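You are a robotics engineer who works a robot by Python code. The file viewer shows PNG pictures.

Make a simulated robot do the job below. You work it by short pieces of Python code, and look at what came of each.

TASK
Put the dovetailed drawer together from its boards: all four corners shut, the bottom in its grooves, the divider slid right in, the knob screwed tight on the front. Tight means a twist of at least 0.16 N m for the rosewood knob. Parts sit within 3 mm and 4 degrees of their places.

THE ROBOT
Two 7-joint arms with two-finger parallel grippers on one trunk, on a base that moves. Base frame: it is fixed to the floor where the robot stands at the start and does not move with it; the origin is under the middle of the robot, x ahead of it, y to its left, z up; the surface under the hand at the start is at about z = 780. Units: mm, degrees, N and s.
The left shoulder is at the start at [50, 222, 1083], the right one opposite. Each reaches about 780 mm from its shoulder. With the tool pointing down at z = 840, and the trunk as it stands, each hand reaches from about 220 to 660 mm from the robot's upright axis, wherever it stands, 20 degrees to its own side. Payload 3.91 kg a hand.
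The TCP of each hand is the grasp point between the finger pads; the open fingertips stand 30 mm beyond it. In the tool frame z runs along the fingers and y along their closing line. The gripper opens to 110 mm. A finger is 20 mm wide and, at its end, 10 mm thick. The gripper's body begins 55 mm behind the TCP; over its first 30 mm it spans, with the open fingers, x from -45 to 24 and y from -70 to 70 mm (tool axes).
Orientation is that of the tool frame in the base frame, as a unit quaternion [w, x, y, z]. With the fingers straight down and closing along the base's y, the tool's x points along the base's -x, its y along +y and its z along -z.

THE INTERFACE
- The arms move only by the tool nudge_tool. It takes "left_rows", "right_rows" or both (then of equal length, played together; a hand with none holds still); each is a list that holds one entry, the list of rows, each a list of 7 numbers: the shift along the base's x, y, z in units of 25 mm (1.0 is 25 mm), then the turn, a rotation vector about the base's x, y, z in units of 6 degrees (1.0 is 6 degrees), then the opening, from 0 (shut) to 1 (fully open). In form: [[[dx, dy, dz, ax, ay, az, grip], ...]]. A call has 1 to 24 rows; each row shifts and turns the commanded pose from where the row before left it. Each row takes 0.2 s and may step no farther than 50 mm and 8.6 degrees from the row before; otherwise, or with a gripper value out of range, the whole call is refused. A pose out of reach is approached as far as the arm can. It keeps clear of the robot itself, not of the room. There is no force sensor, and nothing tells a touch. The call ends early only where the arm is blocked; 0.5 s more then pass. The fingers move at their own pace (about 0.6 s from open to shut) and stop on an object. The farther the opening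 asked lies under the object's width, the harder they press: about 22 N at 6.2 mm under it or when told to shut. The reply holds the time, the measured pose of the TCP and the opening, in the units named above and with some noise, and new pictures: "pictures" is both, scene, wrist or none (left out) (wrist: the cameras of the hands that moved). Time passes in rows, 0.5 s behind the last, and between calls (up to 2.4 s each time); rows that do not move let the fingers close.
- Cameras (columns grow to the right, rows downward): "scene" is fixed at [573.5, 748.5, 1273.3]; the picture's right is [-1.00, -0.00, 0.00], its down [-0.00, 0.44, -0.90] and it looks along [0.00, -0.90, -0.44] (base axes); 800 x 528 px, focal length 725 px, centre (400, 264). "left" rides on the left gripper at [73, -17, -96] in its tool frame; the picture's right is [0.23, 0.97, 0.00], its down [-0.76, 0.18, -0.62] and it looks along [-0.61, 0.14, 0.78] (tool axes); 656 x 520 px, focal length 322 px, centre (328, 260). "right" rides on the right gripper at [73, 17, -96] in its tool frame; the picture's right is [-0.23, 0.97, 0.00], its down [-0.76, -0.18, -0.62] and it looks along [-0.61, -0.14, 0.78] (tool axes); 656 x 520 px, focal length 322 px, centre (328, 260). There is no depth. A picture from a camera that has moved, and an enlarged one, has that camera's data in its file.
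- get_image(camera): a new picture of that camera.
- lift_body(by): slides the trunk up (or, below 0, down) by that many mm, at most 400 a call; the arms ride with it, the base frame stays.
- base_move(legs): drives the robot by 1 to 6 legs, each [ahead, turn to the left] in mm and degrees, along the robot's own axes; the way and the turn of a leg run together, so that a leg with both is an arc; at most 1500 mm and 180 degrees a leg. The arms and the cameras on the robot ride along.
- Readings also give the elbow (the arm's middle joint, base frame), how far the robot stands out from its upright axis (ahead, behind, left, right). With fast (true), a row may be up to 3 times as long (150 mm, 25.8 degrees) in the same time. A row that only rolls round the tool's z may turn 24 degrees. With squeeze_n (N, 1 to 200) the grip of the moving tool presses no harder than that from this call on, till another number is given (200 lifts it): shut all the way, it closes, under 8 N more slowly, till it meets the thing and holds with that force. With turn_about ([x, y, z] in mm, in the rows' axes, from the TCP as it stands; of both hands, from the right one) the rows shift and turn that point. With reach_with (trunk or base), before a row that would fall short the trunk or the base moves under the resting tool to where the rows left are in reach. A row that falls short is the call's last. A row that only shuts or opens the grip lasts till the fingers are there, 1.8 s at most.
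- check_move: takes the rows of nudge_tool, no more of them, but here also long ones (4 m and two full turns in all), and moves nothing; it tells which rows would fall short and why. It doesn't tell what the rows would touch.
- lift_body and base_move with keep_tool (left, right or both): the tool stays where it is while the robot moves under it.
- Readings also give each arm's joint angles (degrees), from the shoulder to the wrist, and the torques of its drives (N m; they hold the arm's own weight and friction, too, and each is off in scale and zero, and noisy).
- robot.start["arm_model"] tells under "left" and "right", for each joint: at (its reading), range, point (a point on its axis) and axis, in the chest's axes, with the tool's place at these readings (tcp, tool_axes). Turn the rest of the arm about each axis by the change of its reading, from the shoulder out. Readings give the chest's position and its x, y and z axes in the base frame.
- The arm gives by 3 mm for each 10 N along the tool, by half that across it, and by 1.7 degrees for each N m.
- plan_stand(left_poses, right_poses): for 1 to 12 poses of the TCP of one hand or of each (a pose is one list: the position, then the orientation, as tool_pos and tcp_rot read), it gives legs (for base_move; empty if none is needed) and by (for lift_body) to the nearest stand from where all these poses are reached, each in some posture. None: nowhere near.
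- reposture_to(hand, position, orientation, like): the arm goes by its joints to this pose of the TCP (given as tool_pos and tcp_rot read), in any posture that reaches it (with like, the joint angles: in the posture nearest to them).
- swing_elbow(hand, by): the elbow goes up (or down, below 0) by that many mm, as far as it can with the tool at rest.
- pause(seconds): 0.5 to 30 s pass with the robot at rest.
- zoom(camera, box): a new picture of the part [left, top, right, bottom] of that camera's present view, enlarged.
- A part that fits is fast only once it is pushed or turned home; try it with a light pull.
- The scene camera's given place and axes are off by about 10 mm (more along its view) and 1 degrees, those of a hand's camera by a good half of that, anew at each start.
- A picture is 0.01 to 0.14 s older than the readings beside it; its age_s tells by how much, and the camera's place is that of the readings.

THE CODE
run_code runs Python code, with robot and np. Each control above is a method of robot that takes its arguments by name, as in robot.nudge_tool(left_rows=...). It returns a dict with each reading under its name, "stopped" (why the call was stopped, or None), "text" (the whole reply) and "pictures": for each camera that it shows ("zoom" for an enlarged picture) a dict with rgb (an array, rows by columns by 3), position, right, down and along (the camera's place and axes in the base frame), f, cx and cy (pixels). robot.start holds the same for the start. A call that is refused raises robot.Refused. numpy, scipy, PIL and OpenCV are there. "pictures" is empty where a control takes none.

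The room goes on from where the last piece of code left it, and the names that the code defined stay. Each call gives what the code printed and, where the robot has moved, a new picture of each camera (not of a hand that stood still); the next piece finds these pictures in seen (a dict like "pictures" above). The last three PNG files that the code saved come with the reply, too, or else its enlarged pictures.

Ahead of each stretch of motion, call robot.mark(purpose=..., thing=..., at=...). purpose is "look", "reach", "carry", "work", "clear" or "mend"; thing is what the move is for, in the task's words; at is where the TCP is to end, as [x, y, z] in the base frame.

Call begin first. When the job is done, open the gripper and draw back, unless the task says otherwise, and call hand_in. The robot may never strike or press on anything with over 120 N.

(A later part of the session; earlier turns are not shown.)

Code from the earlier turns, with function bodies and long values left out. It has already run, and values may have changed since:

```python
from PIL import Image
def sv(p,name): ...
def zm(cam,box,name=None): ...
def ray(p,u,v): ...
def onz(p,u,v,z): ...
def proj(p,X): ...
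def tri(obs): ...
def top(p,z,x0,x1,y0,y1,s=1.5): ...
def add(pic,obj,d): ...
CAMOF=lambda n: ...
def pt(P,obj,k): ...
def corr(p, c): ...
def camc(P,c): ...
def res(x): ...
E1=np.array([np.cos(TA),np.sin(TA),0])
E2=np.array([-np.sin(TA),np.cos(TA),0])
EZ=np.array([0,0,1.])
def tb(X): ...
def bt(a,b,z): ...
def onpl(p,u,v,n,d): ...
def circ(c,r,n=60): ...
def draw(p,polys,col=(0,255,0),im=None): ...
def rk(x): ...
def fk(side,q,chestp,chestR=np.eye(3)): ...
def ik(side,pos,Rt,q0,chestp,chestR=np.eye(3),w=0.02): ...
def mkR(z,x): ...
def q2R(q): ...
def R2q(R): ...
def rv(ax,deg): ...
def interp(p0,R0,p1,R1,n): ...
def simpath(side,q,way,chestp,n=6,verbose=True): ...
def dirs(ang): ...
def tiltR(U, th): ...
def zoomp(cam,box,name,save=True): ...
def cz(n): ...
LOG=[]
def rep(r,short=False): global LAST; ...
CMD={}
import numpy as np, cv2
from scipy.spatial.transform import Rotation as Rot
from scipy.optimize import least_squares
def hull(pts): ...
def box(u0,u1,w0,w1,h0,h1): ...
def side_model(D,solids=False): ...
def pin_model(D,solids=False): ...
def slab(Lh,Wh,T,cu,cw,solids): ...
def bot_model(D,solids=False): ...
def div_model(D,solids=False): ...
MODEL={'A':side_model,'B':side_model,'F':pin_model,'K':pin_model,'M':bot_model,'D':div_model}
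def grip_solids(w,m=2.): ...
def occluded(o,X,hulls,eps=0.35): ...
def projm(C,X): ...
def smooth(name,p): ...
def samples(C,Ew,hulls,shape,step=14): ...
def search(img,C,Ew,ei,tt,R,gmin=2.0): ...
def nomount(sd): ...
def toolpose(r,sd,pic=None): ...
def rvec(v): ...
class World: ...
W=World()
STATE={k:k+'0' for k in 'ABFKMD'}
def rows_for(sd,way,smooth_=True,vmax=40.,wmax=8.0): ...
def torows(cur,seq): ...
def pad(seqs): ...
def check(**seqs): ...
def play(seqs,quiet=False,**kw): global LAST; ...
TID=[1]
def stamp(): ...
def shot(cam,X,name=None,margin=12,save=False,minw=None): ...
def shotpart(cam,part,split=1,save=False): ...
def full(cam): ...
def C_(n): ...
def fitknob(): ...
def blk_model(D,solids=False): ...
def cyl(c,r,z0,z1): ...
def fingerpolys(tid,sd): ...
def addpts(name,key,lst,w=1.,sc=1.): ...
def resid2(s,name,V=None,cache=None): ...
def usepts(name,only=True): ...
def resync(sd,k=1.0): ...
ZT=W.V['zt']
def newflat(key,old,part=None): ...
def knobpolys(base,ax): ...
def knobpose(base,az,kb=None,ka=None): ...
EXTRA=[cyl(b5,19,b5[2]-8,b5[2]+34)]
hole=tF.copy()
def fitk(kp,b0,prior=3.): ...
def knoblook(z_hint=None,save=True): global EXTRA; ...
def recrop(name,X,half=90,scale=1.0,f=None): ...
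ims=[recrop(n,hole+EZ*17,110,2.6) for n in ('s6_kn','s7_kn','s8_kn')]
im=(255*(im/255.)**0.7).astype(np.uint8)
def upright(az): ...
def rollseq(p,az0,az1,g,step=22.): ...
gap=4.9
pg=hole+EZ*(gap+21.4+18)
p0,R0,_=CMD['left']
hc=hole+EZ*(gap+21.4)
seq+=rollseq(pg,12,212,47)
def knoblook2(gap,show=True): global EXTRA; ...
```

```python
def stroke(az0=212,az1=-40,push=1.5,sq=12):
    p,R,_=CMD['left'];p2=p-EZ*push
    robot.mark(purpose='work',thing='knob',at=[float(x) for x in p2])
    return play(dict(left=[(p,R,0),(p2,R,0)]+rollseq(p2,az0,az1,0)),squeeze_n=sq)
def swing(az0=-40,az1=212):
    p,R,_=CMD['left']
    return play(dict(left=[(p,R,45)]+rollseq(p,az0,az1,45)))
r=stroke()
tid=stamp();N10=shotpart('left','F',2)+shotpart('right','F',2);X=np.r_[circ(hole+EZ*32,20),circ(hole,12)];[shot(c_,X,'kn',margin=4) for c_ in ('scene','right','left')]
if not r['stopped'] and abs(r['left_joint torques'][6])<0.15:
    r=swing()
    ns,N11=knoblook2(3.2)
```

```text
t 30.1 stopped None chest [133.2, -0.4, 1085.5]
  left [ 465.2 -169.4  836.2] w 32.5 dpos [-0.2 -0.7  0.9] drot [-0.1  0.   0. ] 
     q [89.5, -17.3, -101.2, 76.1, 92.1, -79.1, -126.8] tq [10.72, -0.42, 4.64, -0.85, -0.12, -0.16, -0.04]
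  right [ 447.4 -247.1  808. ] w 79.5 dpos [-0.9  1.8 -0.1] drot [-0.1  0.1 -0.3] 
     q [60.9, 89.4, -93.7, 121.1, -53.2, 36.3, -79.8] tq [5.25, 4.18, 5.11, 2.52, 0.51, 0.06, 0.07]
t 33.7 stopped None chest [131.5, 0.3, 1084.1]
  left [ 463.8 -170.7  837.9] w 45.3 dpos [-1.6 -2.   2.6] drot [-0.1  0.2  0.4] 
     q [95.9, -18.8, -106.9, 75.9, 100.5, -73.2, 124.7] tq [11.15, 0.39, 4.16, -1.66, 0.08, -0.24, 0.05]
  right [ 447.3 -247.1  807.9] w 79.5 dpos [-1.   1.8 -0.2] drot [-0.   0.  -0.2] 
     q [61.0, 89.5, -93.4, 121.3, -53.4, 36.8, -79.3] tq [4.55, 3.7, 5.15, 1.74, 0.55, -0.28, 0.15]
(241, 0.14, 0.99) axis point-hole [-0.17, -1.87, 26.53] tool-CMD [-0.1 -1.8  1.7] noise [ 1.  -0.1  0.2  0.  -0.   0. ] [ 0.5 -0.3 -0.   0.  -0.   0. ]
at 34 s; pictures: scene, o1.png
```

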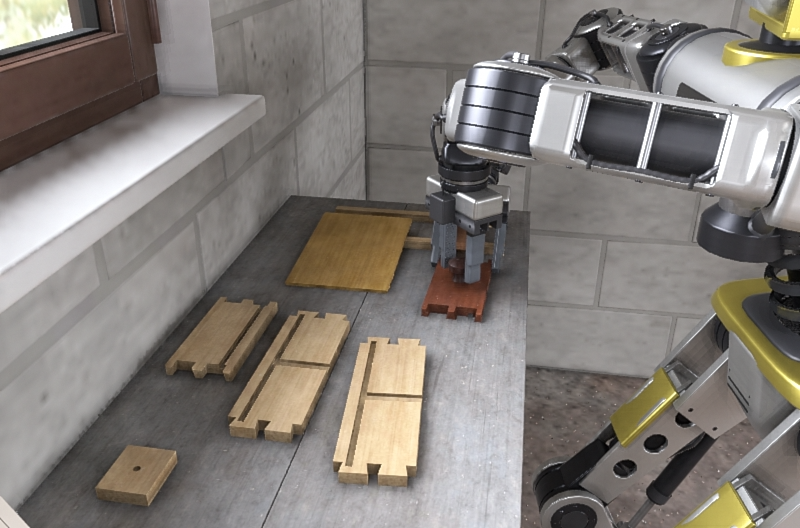

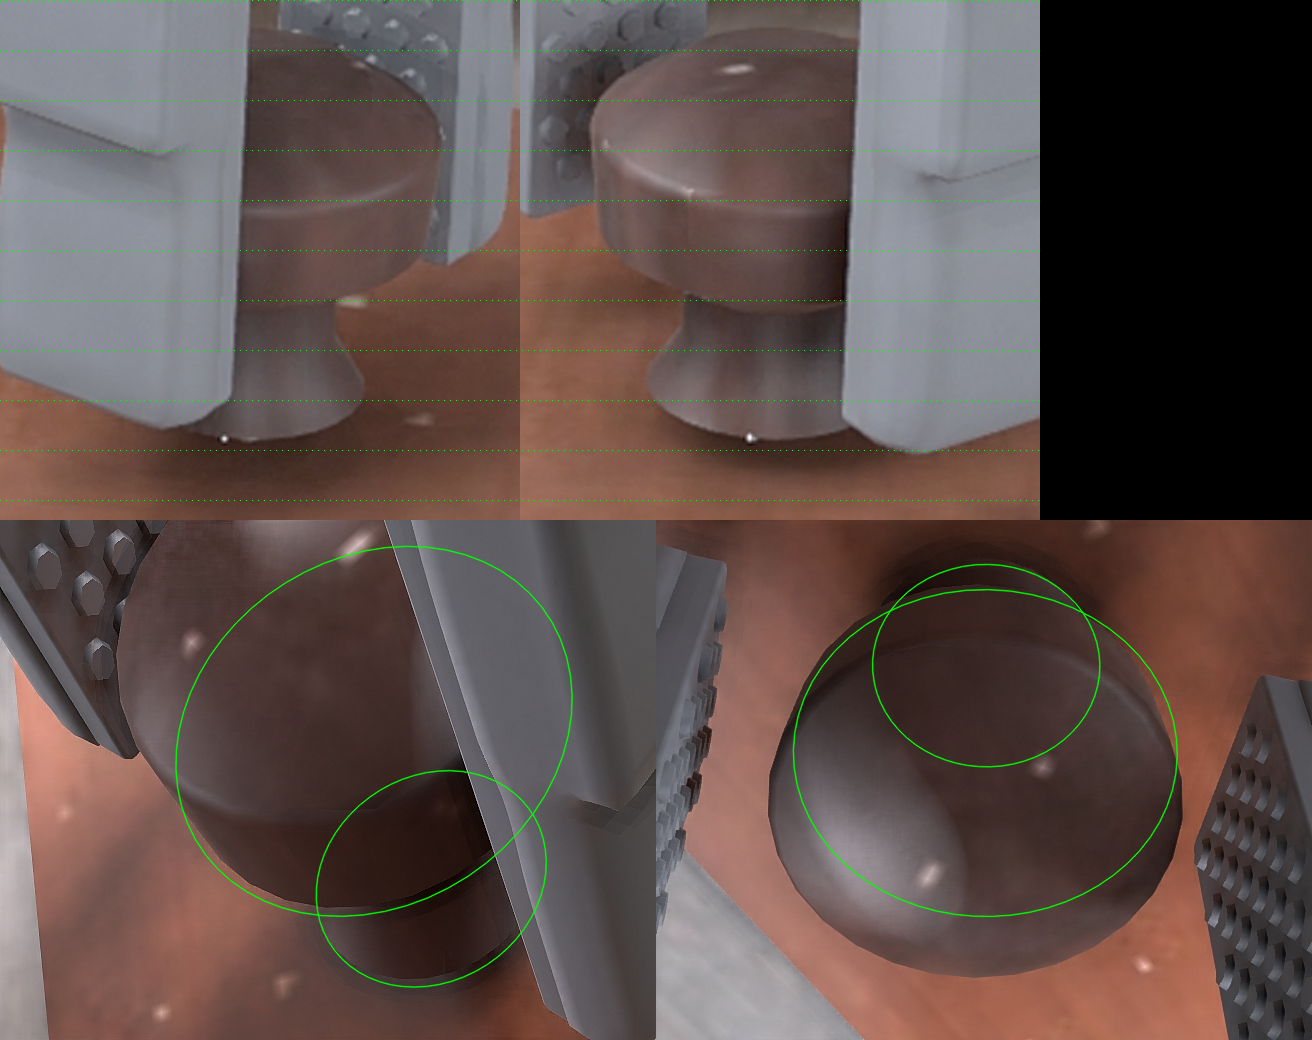

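```python
def knobshots():
    tid=stamp();Ns=shotpart('left','F',2)+shotpart('right','F',2);X=np.r_[circ(hole+EZ*32,20),circ(hole,12)];[shot(c_,X,'kn',margin=4) for c_ in ('scene','right','left')];return tid
def knobstrip(tids):
    im=np.hstack([recrop(f's{t}_kn',hole+EZ*14,100,2.6)[:,40:480] for t in tids]);im=(255*(im/255.)**0.7).astype(np.uint8)
    for y in range(0,im.shape[0],50):im[y,::6]=(0,255,0)
    for g in (0,):
        pass
    Image.fromarray(im).save('o1.png')
r=stroke(212,-43,1.2)
if not r['stopped'] and abs(r['left_joint torques'][6])<0.15:
    r=swing(-43,215);knobshots()
    r=stroke(215,-43,1.1)
    if not r['stopped'] and abs(r['left_joint torques'][6])<0.15:
        r=swing(-43,215)
knobshots();knobstrip([9,11,12,13])
n=f'r{TID[0]}_kn';Image.fromarray(draw(W.cam(n),knobpolys(hole+EZ*2,EZ)[:1]+knobpolys(hole,EZ)[:1])).save('o2.png')
```

```text
t 37.7 stopped None chest [132.0, -0.1, 1087.1]
  left [ 464.3 -169.   836.1] w 32.5 dpos [-1.1 -0.3  2. ] drot [ 0.1 -0.1 -0.2] 
     q [89.1, -17.4, -101.0, 76.0, 91.7, -79.4, -129.9] tq [10.18, -0.34, 4.43, 0.14, -0.07, -0.13, -0.06]
  right [ 447.5 -246.9  807.9] w 79.5 dpos [-0.8  2.  -0.2] drot [ 0.1 -0.1 -0. ] 
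     q [60.7, 89.3, -93.6, 120.9, -53.0, 36.4, -80.1] tq [5.59, 5.01, 5.2, 2.01, 0.51, -0.14, 0.15]
t 41.2 stopped None chest [132.5, -0.5, 1078.4]
  left [ 464.8 -169.   835.7] w 45.3 dpos [-0.6 -0.3  1.6] drot [ 0.  -0.1  0. ] 
     q [97.1, -18.9, -107.3, 76.2, 101.6, -72.8, 127.4] tq [10.9, 0.12, 4.5, -1.67, 0.16, -0.23, 0.07]
  right [ 447.5 -247.6  808.3] w 79.5 dpos [-0.8  1.3  0.2] drot [-0.1  0.1 -0.1] 
     q [61.5, 90.1, -92.8, 121.8, -53.6, 37.5, -78.5] tq [4.7, 3.35, 5.38, 2.07, 0.56, -0.33, 0.12]
t 45.4 stopped None chest [133.8, 0.1, 1078.2]
  left [ 463.4 -169.8  834.2] w 32.3 dpos [-2.  -1.1  1.2] drot [0.  0.  0.1] 
     q [89.6, -17.3, -100.3, 76.1, 92.3, -79.9, -129.8] tq [12.12, 0.14, 5.05, -0.28, 0.08, -0.3, 0.06]
  right [ 447.1 -247.3  807.9] w 79.5 dpos [-1.2  1.6 -0.2] drot [ 0.   0.1 -0.1] 
     q [50.2, 90.2, -81.6, 121.8, -53.2, 37.5, -78.7] tq [5.19, 5.96, 5.0, 1.75, 0.35, -0.27, 0.09]
t 48.9 stopped None chest [132.2, 1.2, 1077.9]
  left [ 463.8 -170.5  834.7] w 45.6 dpos [-1.6 -1.8  1.7] drot [0.2 0.1 0.3] 
     q [94.3, -18.5, -104.9, 75.8, 98.4, -75.5, 127.8] tq [10.53, -0.41, 4.55, -1.3, 0.11, -0.21, -0.04]
  right [ 447.4 -247.2  807.8] w 79.5 dpos [-0.9  1.7 -0.3] drot [-0.1  0.1 -0.1] 
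     q [50.3, 90.0, -81.7, 121.8, -53.6, 37.4, -78.5] tq [5.12, 5.88, 5.26, 2.34, 0.66, -0.22, 0.09]
at 49 s; pictures: scene, left, o1.png, o2.png
```

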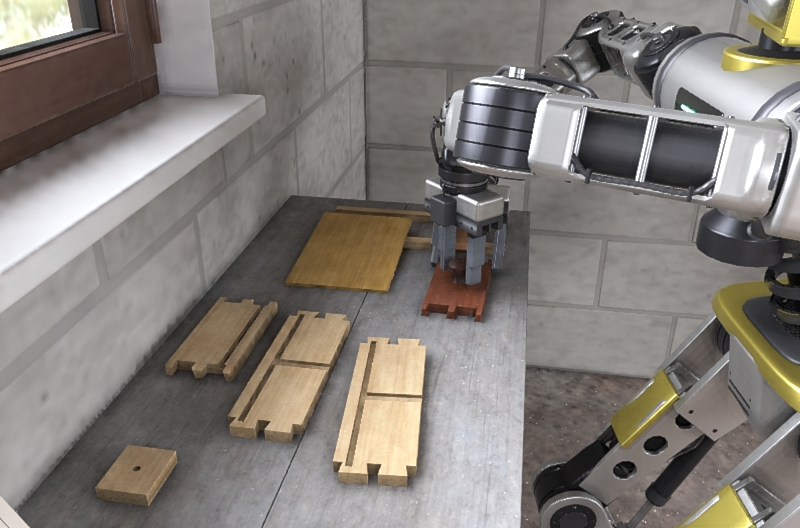

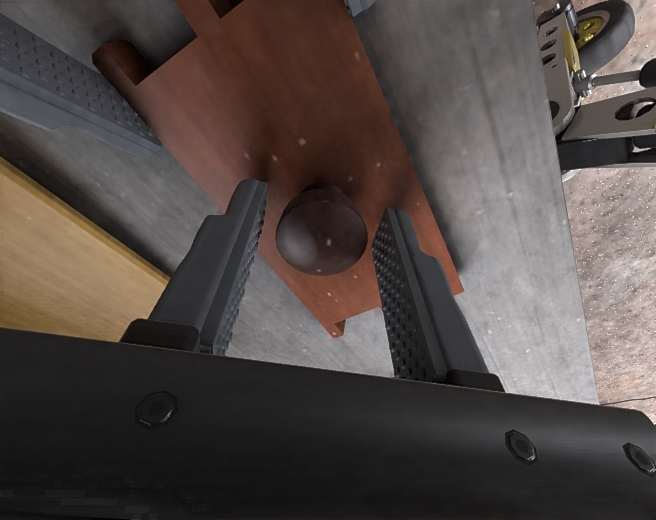

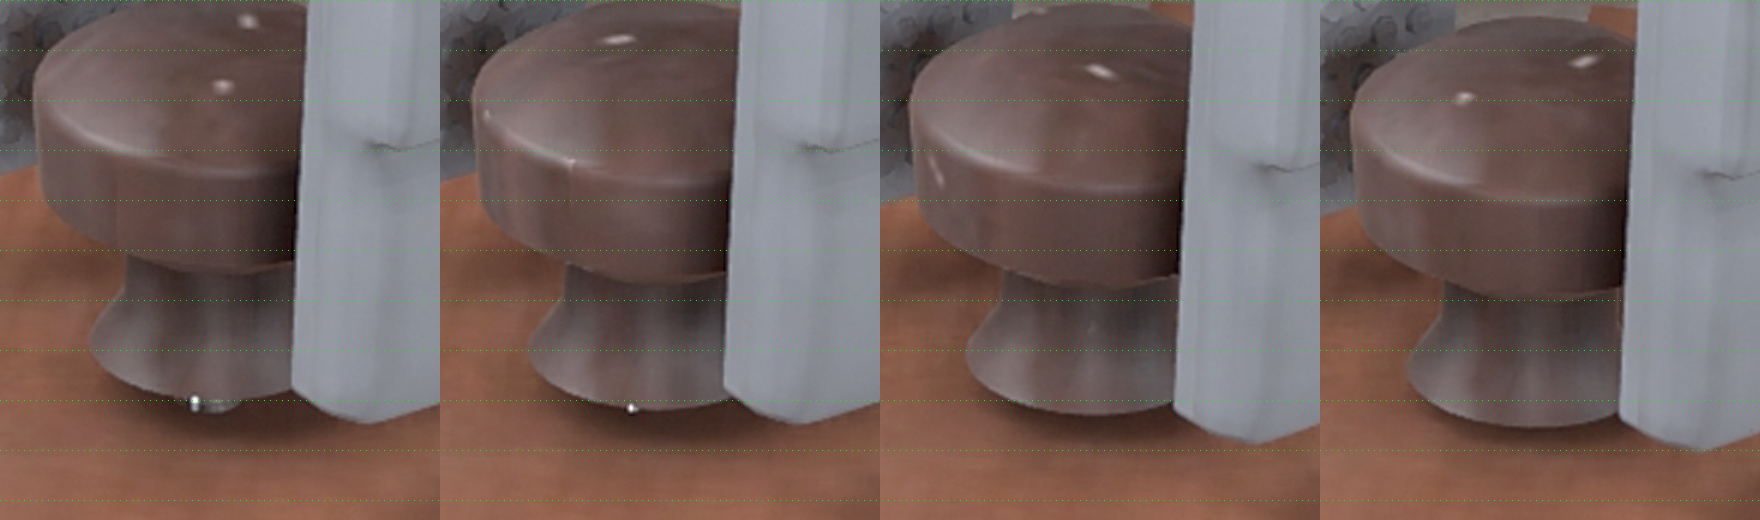

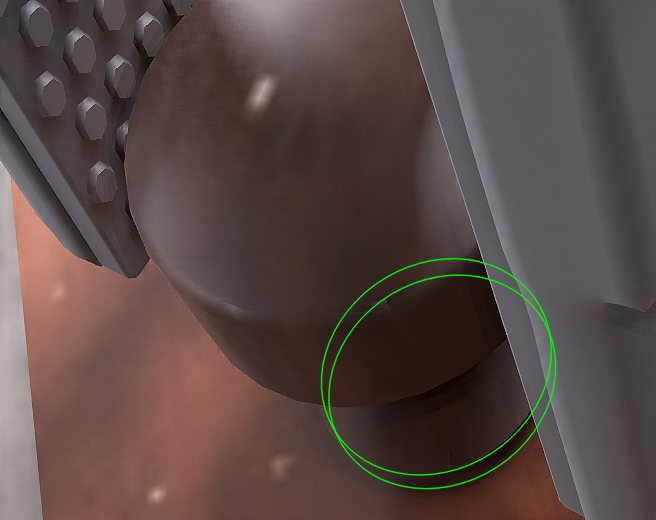

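```python
r=stroke(215,-43,1.0)
if not r['stopped'] and abs(r['left_joint torques'][6])<0.15:
    r=swing(-43,215);knobshots()
    r=stroke(215,-43,0.9)
knobshots();knobstrip([12,13,14,15])
n=f'r{TID[0]}_kn';Image.fromarray(draw(W.cam(n),knobpolys(hole,EZ)[:1])).save('o2.png')
```

```text
t 53.0 stopped None chest [132.5, -0.2, 1078.4]
  left [ 464.2 -168.8  833.7] w 32.3 dpos [-1.2 -0.1  1.7] drot [-0.1 -0.1  0.1] 
     q [89.5, -17.2, -100.2, 76.3, 91.7, -79.9, -129.6] tq [10.52, -0.96, 4.45, 0.02, 0.19, -0.16, 0.02]
  right [ 447.5 -247.2  808.3] w 79.5 dpos [-0.8  1.7  0.2] drot [ 0.1 -0.1 -0. ] 
     q [50.3, 90.1, -81.6, 121.8, -53.4, 37.6, -78.6] tq [4.98, 6.13, 5.12, 1.61, 0.56, -0.53, 0.18]
t 56.5 stopped None chest [132.5, -0.2, 1078.4]
  left [ 464.1 -168.3  833.3] w 45.7 dpos [-1.3  0.4  1.3] drot [0.1 0.  0.1] 
     q [94.4, -18.4, -105.2, 76.1, 98.4, -75.1, 127.9] tq [11.3, 0.53, 4.38, -0.74, -0.07, -0.04, 0.05]
  right [ 447.9 -247.8  807.2] w 79.5 dpos [-0.4  1.1 -0.9] drot [-0.1  0.1 -0. ] 
     q [50.2, 90.1, -81.5, 121.8, -53.6, 37.5, -78.4] tq [5.09, 5.83, 5.25, 2.06, 0.75, -0.19, 0.09]
t 60.8 stopped None chest [131.9, 0.3, 1076.5]
  left [ 463.5 -169.3  832.9] w 32.3 dpos [-1.9 -0.6  1.8] drot [ 0.1 -0.   0. ] 
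     q [89.7, -17.2, -100.5, 76.3, 92.1, -79.8, -129.7] tq [10.62, -1.31, 4.37, -0.5, -0.01, -0.29, -0.13]
  right [ 448.3 -248.2  807.6] w 79.5 dpos [ 0.   0.7 -0.5] drot [ 0.   0.  -0.4] 
     q [50.3, 90.3, -81.4, 122.0, -53.6, 37.3, -78.1] tq [4.86, 4.74, 4.81, 2.18, 0.62, -0.06, -0.09]
at 61 s; pictures: scene, left, o1.png, o2.png
```

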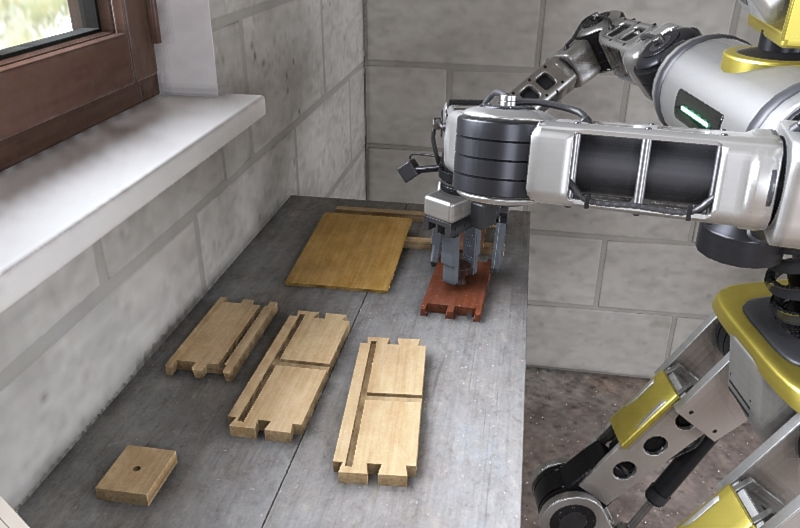

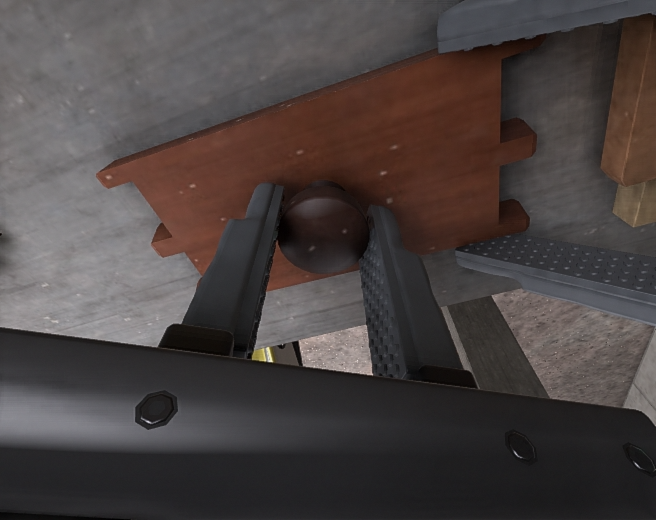

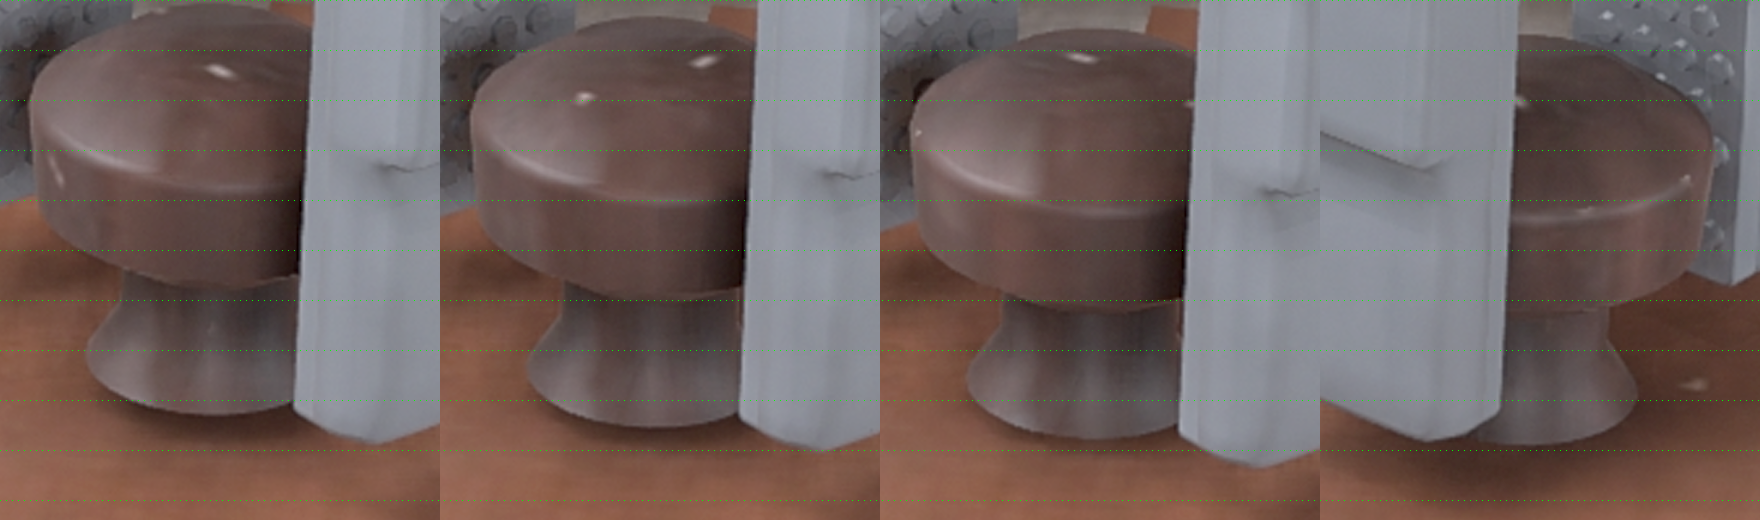

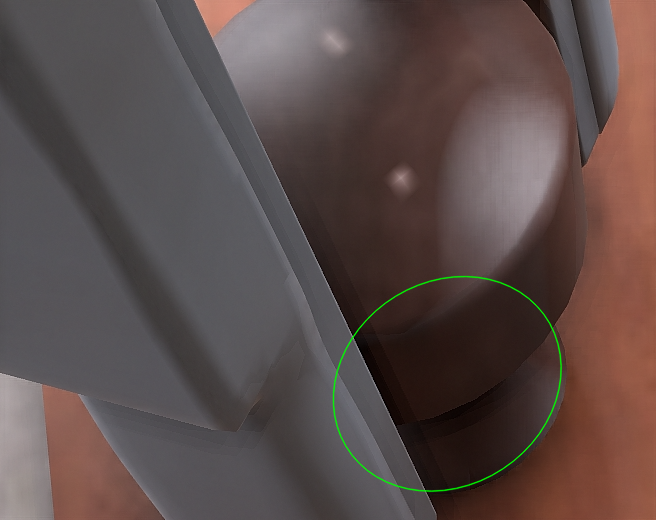

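```python
im=np.hstack([np.asarray(W.pics[n][2]['rgb']).astype(np.uint8) for n in ('l14_kn','l15_kn')]);Image.fromarray((255*(im/255.)**0.7).astype(np.uint8)).save('o1.png')
n=full('right');W.show(n,'o2.png')
print([ (l['t'],l['left_joint torques'][6],l['right_joint torques'][5:]) for l in LOG])
```

```text
[(1.5, -0.01, [-0.06, 0.02]), (7.0, -0.03, [-0.28, 0.05]), (9.5, 0.01, [-0.18, 0.08]), (11.1, 0.01, [-0.16, 0.13]), (14.6, -0.03, [-0.27, 0.14]), (16.3, -0.01, [-0.17, 0.12]), (17.3, 0.05, [-0.21, 0.03]), (22.4, -0.06, [-0.23, 0.12]), (26.0, -0.04, [-0.2, 0.1]), (30.1, -0.04, [0.06, 0.07]), (33.7, 0.05, [-0.28, 0.15]), (37.7, -0.06, [-0.14, 0.15]), (41.2, 0.07, [-0.33, 0.12]), (45.4, 0.06, [-0.27, 0.09]), (48.9, -0.04, [-0.22, 0.09]), (53.0, 0.02, [-0.53, 0.18]), (56.5, 0.05, [-0.19, 0.09]), (60.8, -0.13, [-0.06, -0.09])]
at 61 s; pictures: o1.png, o2.png
```

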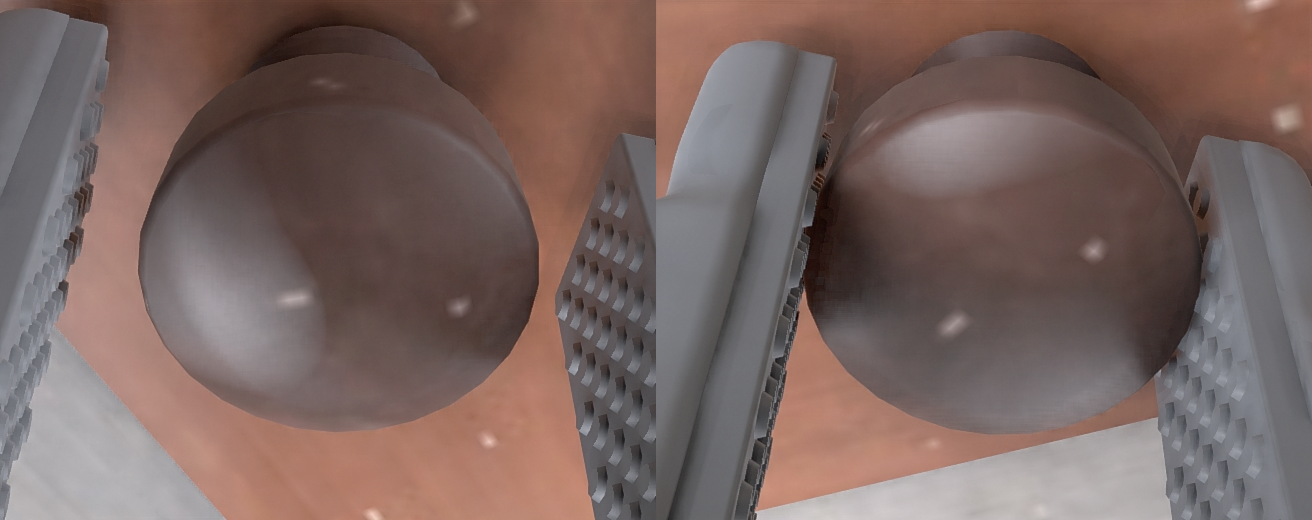

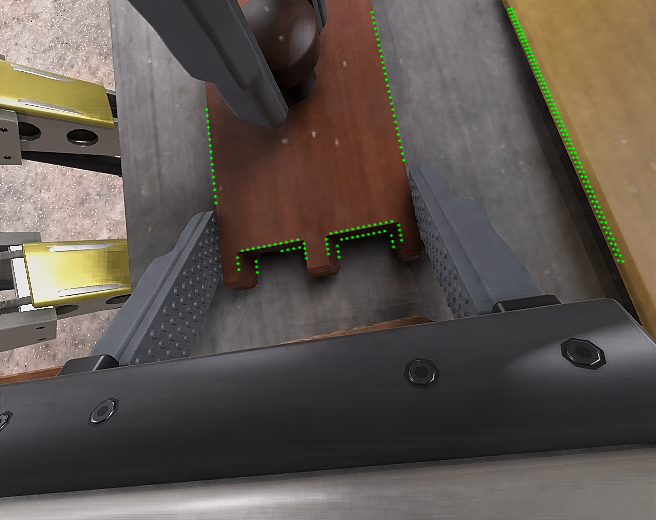

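```python
p,R,_=CMD['left']
robot.mark(purpose='work',thing='knob',at=[float(x) for x in p])
r=play(dict(left=[(p,R,0),(p,R,0)]+[(p,upright(a),0) for a in (-46,-51,-56,-59)]),squeeze_n=200)
knobshots()
im=np.hstack([np.asarray(W.pics[n][2]['rgb']).astype(np.uint8) for n in ('l15_kn','l16_kn')]);im2=np.hstack([np.asarray(W.pics[n][2]['rgb']).astype(np.uint8) for n in ('r15_kn','r16_kn')]);Image.fromarray((255*(np.vstack([im,im2])/255.)**0.7).astype(np.uint8)).save('o1.png')
```

```text
t 62.4 stopped None chest [131.9, 0.3, 1076.5]
  left [ 463.8 -169.1  832.8] w 32.2 dpos [-1.6 -0.4  1.7] drot [ 0.1 -0.1  0.4] 
     q [89.1, -17.2, -99.9, 76.1, 91.5, -80.5, -145.3] tq [10.82, -0.67, 4.87, 0.0, -0.16, -0.15, -0.37]
  right [ 448.  -248.1  807.5] w 79.5 dpos [-0.3  0.8 -0.6] drot [-0.   0.  -0.6] 
     q [50.2, 90.4, -81.5, 122.2, -53.6, 37.1, -78.0] tq [4.87, 4.98, 5.24, 2.22, 0.48, -0.01, -0.15]
at 62 s; pictures: scene, left, o1.png
```

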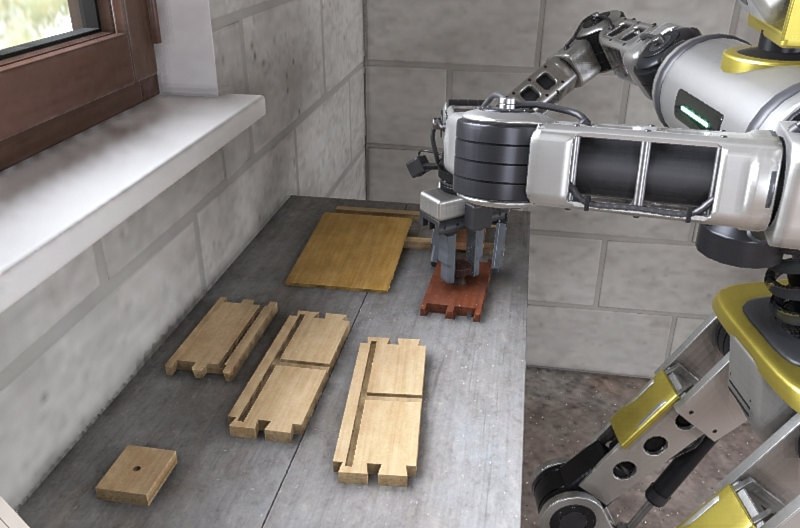

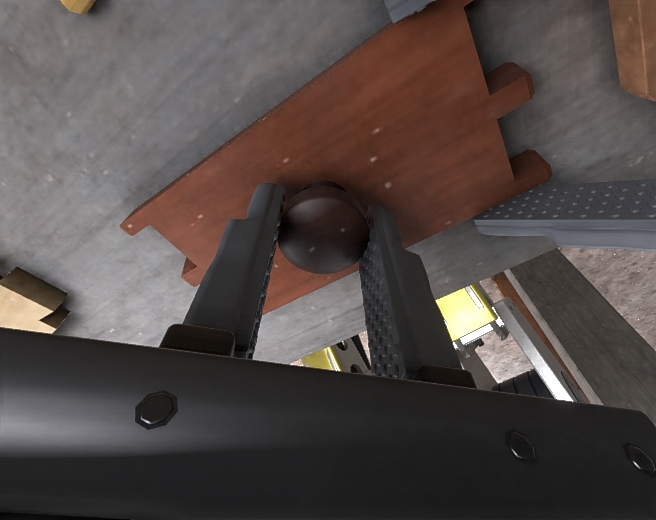

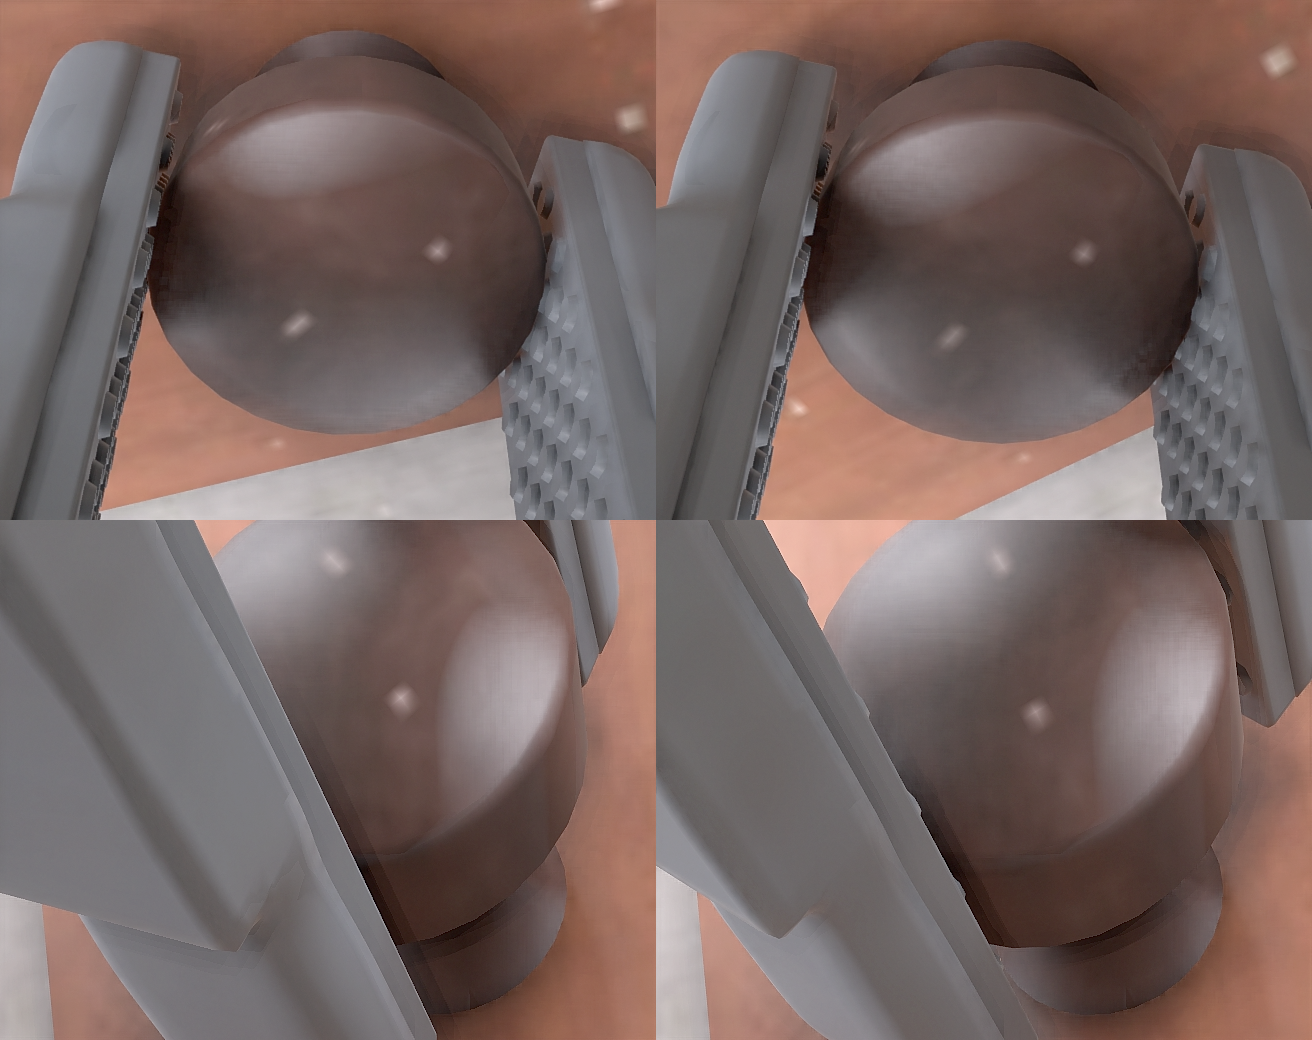

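```python
tid=16
NF=[n for n in W.pics if n.startswith(('l16_F','r16_F'))]+shotpart('scene','F')
newflat('F2','F1');W.state[16]['F']='F2'
b=hole;EXTRA=[cyl(b,19,b[2]-8,b[2]+34)]
for Rmm in (2,1,0.5):
    W.measure(NF,0,'F',Rmm=Rmm);print(W.solve(NF,['F2','n16left','n16right'],it=1))
W.rep(['F1','F2','n16left','n16right'])
def hold(key,old,sd,tid=None,sp=3,sr=3):
    tid=TID[0] if tid is None else tid
    t,R=W.get(old,tid);p,Rt=W.tool(tid,sd);W.free(key,Rt.T@(t-p),Rt.T@R,sd,sp,sr);STATE[key[0]]=key
    print(key,'in tool',Rt.T@(t-p),np.round(Rt.T@R,3).T.tolist())
hold('F3','F2','right')
def toolfor(key,t,R):
    tl,Rl=W.get(key,local=True);Rt=R@Rl.T;return t-Rt@tl,Rt
def seat(akey,end,delta=0.5,lift=0.):
    """pose of a pin board standing in side akey at end -1/+1"""
    V=W.V;t,R=W.get(akey);u,w,h=R.T;hF=-end*u;uF=np.cross(w,hF)
    return t+u*end*(V['S']+delta+V['TP'])+h*(V['T']+V['Q']+lift),np.stack([uF,w,hF],1)
def lookpose(sd,target,az,elev,dist):
    """camera stands at azimuth az from the target"""
    d=dirs(az)[0];al=-(d*np.cos(np.radians(elev))+EZ*np.sin(np.radians(elev)));C=np.array(target)-al*dist
    mp,mR=nomount(sd);c=W.vec(sd);mp=mp+mR@c[:3];am=mR[:,2]
    best=None
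    def f(x):
        R=rv(EZ,x[0])@rv([0,1,0],x[1])@np.diag([1,-1,-1.]);return R@am-al
    s=least_squares(f,[az,51-elev]);R=rv(EZ,s.x[0])@rv([0,1,0],s.x[1])@np.diag([1,-1,-1.])
    return C-R@mp,R
tA,RA=W.get('A0');JF=tA-RA[:,0]*112+EZ*20
pL,RL=lookpose('left',JF,155,36,255);print(tb(pL),np.round(RL.T,2))
p,R,_=CMD['left']
# left: open, rise, roll back while going to the side
up=p+EZ*55
sl=[(p,R,70)]+rows_for('left',[(up,None,70,2)],smooth_=False)
sl=[(p,R,70),(p+EZ*15,R,80),(p+EZ*45,R,90)]
sv_=CMD['left'];CMD['left']=sl[-1]
sl+=rows_for('left',[(p+EZ*90+E2*70,upright(10),110,9),(pL+EZ*60-E2*70,upright(95),110,11),(pL,RL,110,9)]);CMD['left']=sv_
check(left=sl)
tS,RS=seat('A0',-1,0.5,W.V['T']+9);pI,RI=toolfor('F3',tS,RS);print(tb(pI),np.round(RI.T,2))
p,R,_=CMD['right']
def rollpath(R0,R1,sgn,t):
    """tool axis goes straight, roll about the tool's z goes the given way"""
    z0,z1=R0[:,2],R1[:,2];ax=np.cross(z0,z1);an=np.degrees(np.arctan2(np.linalg.norm(ax),z0@z1));ax=ax if np.linalg.norm(ax)>1e-9 else np.array([1.,0,0])
    Rr=(rv(ax,an)@R0).T@R1;ro=np.degrees(np.arctan2(Rr[1,0],Rr[0,0]))
    if sgn and ro*sgn<0:ro+=360*sgn
    return rv(ax,an*t)@R0@rv(EZ,ro*t)
way=[(p+EZ*30,R,None,2),(p+EZ*110+E2*50,rollpath(R,RI,1,0.25),None,6),(p+EZ*190+E2*130+E1*25,rollpath(R,RI,1,0.6),None,8),(pI+EZ*25,RI,None,9),(pI,RI,None,2)]
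sr=rows_for('right',way)
def lowest(key,seq):
    tl,Rl=W.get(key,local=True);X=np.vstack(MODEL[key[0]](W.V,True))@Rl.T+tl
    return np.round([(X@R.T+p)[:,2].min()-ZT for p,R,g in seq]).tolist()
print(lowest('F3',sr))
check(left=sl+[sl[-1]]*15,right=[CMD['right']]*(len(sl)+15-len(sr))+sr);
```

```text
(372, 0.42, 0.65)
(286, 0.19, 0.9)
(264, 0.16, 0.98)
F1 465.37(0.00) -168.73(0.00) 77.67(0.00)
F2 464.99(0.12) -169.28(0.16) 77.02(0.06)
n16left -0.56(0.13) 0.33(0.18) -0.72(0.17) 0.00(0.06) 0.01(0.06) 0.03(0.05)
n16right -0.71(0.15) 0.24(0.17) -0.12(0.14) 0.00(0.06) 0.00(0.06) -0.00(0.05)

F3 in tool [43.2  0.2 69.6] [[0.67, 0.0, 0.742], [0.001, 1.0, -0.002], [-0.742, 0.002, 0.67]]
[437.  116.4 886.7] [[-0.8  0.6 -0.3]
 [ 0.6  0.8  0. ]
 [ 0.2 -0.2 -1. ]]
34 rows: every row is in reach
[555.4  66.2 966.8] [[-0.1 -0.7 -0.7]
 [-1.   0.1 -0. ]
 [ 0.1  0.7 -0.7]]
[5.0, 16.0, 30.0, 40.0, 47.0, 53.0, 58.0, 63.0, 67.0, 68.0, 68.0, 67.0, 67.0, 68.0, 69.0, 70.0, 70.0, 65.0, 58.0, 53.0, 49.0, 46.0, 44.0, 44.0, 45.0, 44.0, 35.0, 26.0, 23.0]
49 rows: every row is in reach
at 62 s; pictures: scene, 227_zoom.png
```

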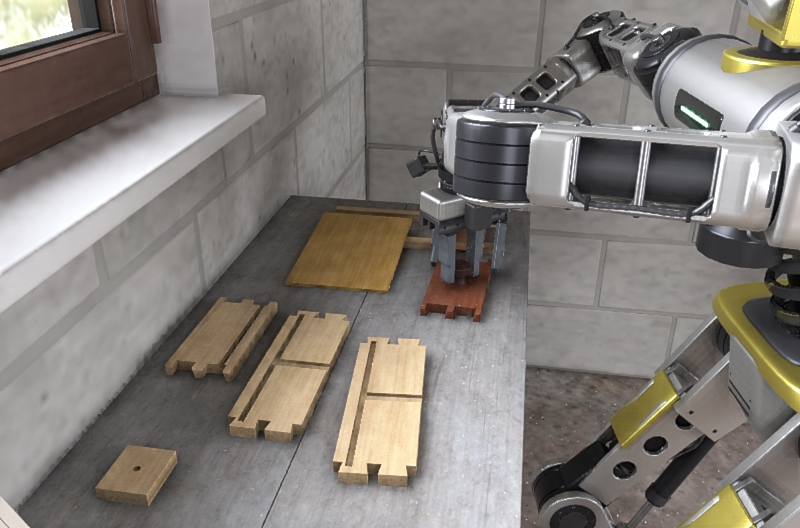

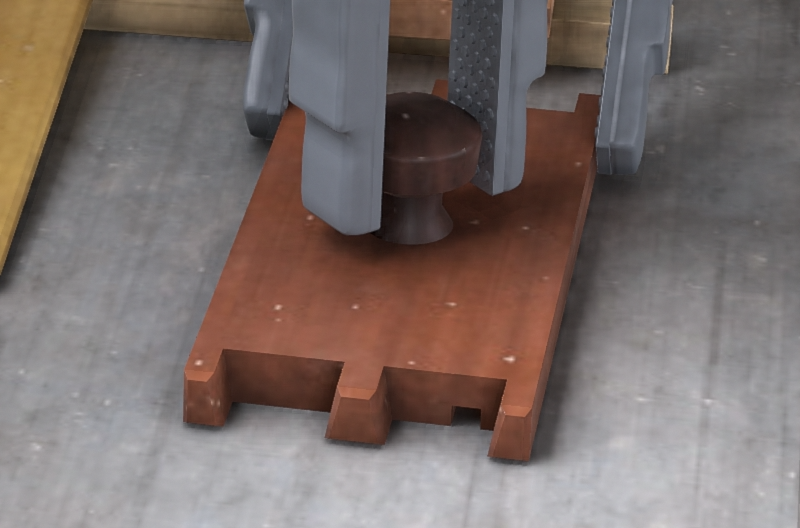

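```python
pL,RL=lookpose('left',JF,155,36,280)
p,R,_=CMD['left']
sl=[(p,R,70),(p+EZ*15,R,80),(p+EZ*45,R,90)]
sv_=CMD['left'];CMD['left']=sl[-1]
sl+=rows_for('left',[(p+EZ*85+E2*80,upright(8),110,8),(pL+EZ*45-E2*25,upright(100),110,11)]);CMD['left']=sv_
p,R,_=CMD['right']
sr=rows_for('right',[(p+EZ*35,R,None,3)]);sr=[CMD['right']]*(len(sl)-len(sr))+sr
robot.mark(purpose='clear',thing='knob (left hand lets go), front (right hand lifts)',at=[float(x) for x in sl[-1][0]])
r=play(dict(left=sl,right=sr))
tid=stamp();EXTRA=[]
def knobhull(tid):
    t,R=W.get(W.state[tid]['F'],tid);return hull(np.r_[circ([0,0,0],19,17)[:-1],circ([0,0,-34],19,17)[:-1]]@R.T+t)
_hulls0=World.hulls
def hulls2(s,name):
    tid=s.pics[name][1]
    return _hulls0(s,name)+([knobhull(tid)] if tid>=17 else [])
World.hulls=hulls2
N17=shotpart('right','F',2)+shotpart('scene','F')+shotpart('left','F',1)
for Rmm in (3,1.5,0.7):
    W.measure(N17,0,'F',Rmm=Rmm);print(W.solve(N17,['F3',f'n{tid}left',f'n{tid}right'],it=1))
W.rep(['F3',f'n{tid}left',f'n{tid}right'])
W.show(N17[0],'o1.png');W.show(N17[2],'o2.png');
```

```text
t 67.8 stopped None chest [132.0, 0.3, 1076.8]
  left [426.   19.1 947.5] w 110.2 dpos [-2.  -1.3  1.1] drot [-0.   0.2  0.1] 
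     q [111.6, 19.8, -97.1, 121.0, 107.8, -80.1, 18.5] tq [10.48, 0.64, 4.06, -1.76, -0.04, -0.09, 0.04]
  right [ 448.  -248.4  845.9] w 79.5 dpos [-0.3  0.5  2.8] drot [-0.   0.  -0.2] 
     q [52.8, 93.4, -77.5, 125.2, -53.4, 41.7, -73.4] tq [4.88, 5.17, 5.38, 1.22, 0.82, -0.36, -0.02]
(330, 0.18, 0.94)
(331, 0.17, 0.99)
(329, 0.16, 0.99)
F3 -0.04(0.08) 0.07(0.05) -0.03(0.12) 0.36(0.19) -0.14(0.12) -0.06(0.05)
n17left 0.76(0.23) 0.81(0.33) -0.27(0.32) 0.04(0.06) -0.03(0.06) 0.04(0.05)
n17right 0.75(0.12) -0.40(0.34) -0.83(0.25) -0.02(0.06) -0.00(0.06) -0.00(0.05)
at 68 s; pictures: scene, right, left, o1.png, o2.png
```

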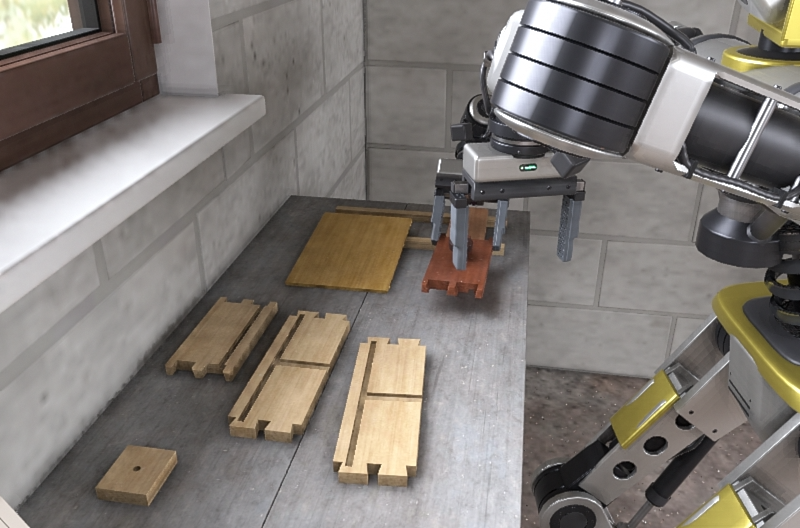

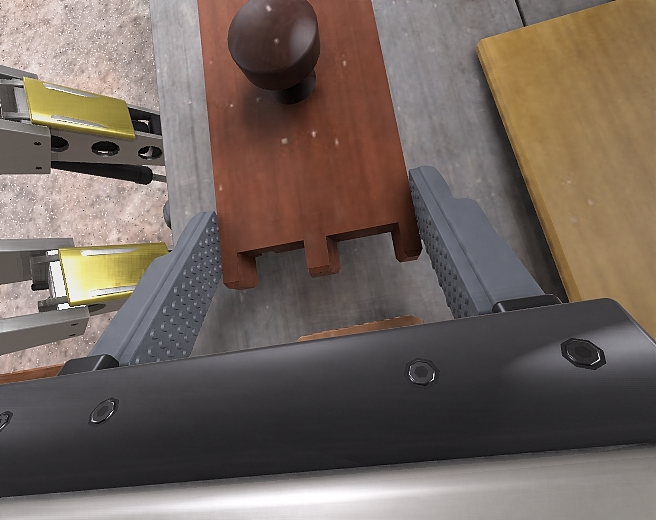

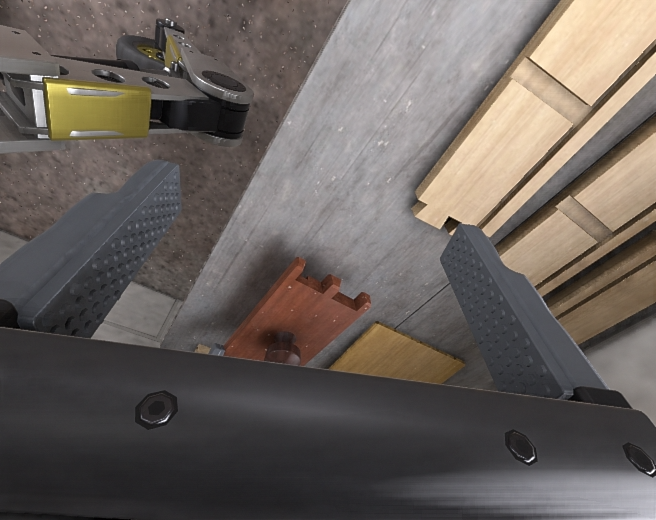

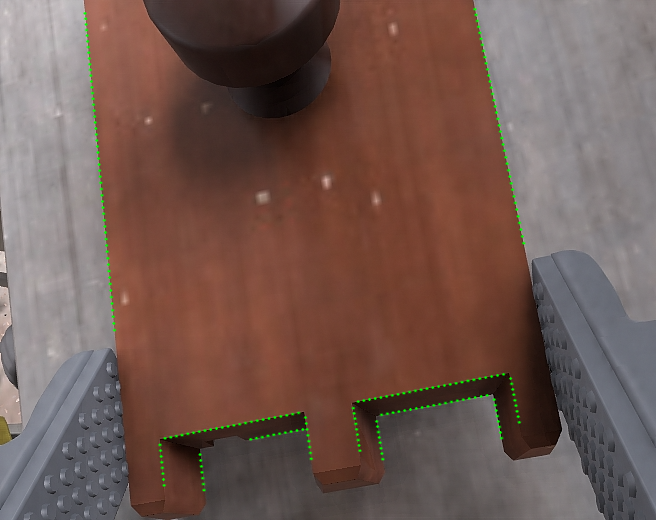

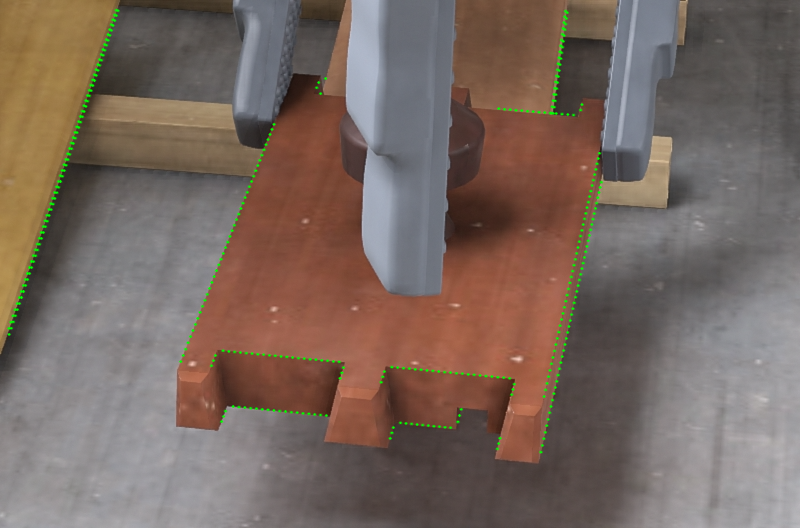

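```python
N17b=shotpart('left','A',2)+shotpart('left','B',2)+shotpart('left','M')
p,R,_=CMD['right']
pI,RI=toolfor('F3',tS,RS)
way=[(p+EZ*80+E2*45,rollpath(R,RI,1,6/22),None,6),(p+EZ*150+E2*125+E1*30,rollpath(R,RI,1,13/22),None,7),(pI+EZ*14-E2*15,rollpath(R,RI,1,21/22),None,8),(pI,RI,None,1)]
sr=rows_for('right',way);print(lowest('F3',sr),np.abs(np.linalg.norm(np.array(torows(CMD['right'],sr))[:,3:6],axis=1)).max()*6)
sl=rows_for('left',[(pL,RL,110,9)])
c=check(left=sl,right=sr)
if 'every row' in c['text']:
    robot.mark(purpose='carry',thing='front',at=[float(x) for x in pI])
    r=play(dict(left=sl,right=sr));tid=stamp()
    N18=shotpart('right','F',2)+shotpart('scene','F',2)+shotpart('left','F',2)
    tA,RA=W.get('A0');XJ=np.array(box(-125,-95,-45,45,0,50))@RA.T+tA
    N18+=[shot('scene',XJ,'J',save=True),shot('left',XJ,'J',save=True)]+shotpart('left','A',2)+shotpart('scene','A',2)
```

```text
[38.0, 44.0, 50.0, 55.0, 60.0, 64.0, 66.0, 67.0, 66.0, 66.0, 66.0, 66.0, 67.0, 66.0, 60.0, 52.0, 46.0, 41.0, 37.0, 34.0, 33.0, 31.0, 26.0, 23.0] 7.943176864537219
24 rows: every row is in reach
t 73.0 stopped None chest [131.5, 0.1, 1075.0]
  left [430.8  43.6 903.1] w 110.2 dpos [-1.7 -1.4  1.7] drot [-0.2  0.1 -0.1] 
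     q [112.0, 28.2, -106.6, 136.3, 83.9, -67.0, 74.0] tq [9.29, -0.15, 3.8, -1.25, -0.26, -0.05, 0.01]
  right [559.3 -33.8 966.4] w 79.5 dpos [ 0.7  0.2 -0.4] drot [ 0.1  0.  -0. ] 
     q [85.1, 42.8, -77.6, 108.9, -75.5, 60.2, 157.4] tq [11.27, 0.92, 6.25, 0.84, 0.29, -0.84, 0.14]
at 73 s; pictures: scene, right, left, s18_J.png, l18_J.png
```

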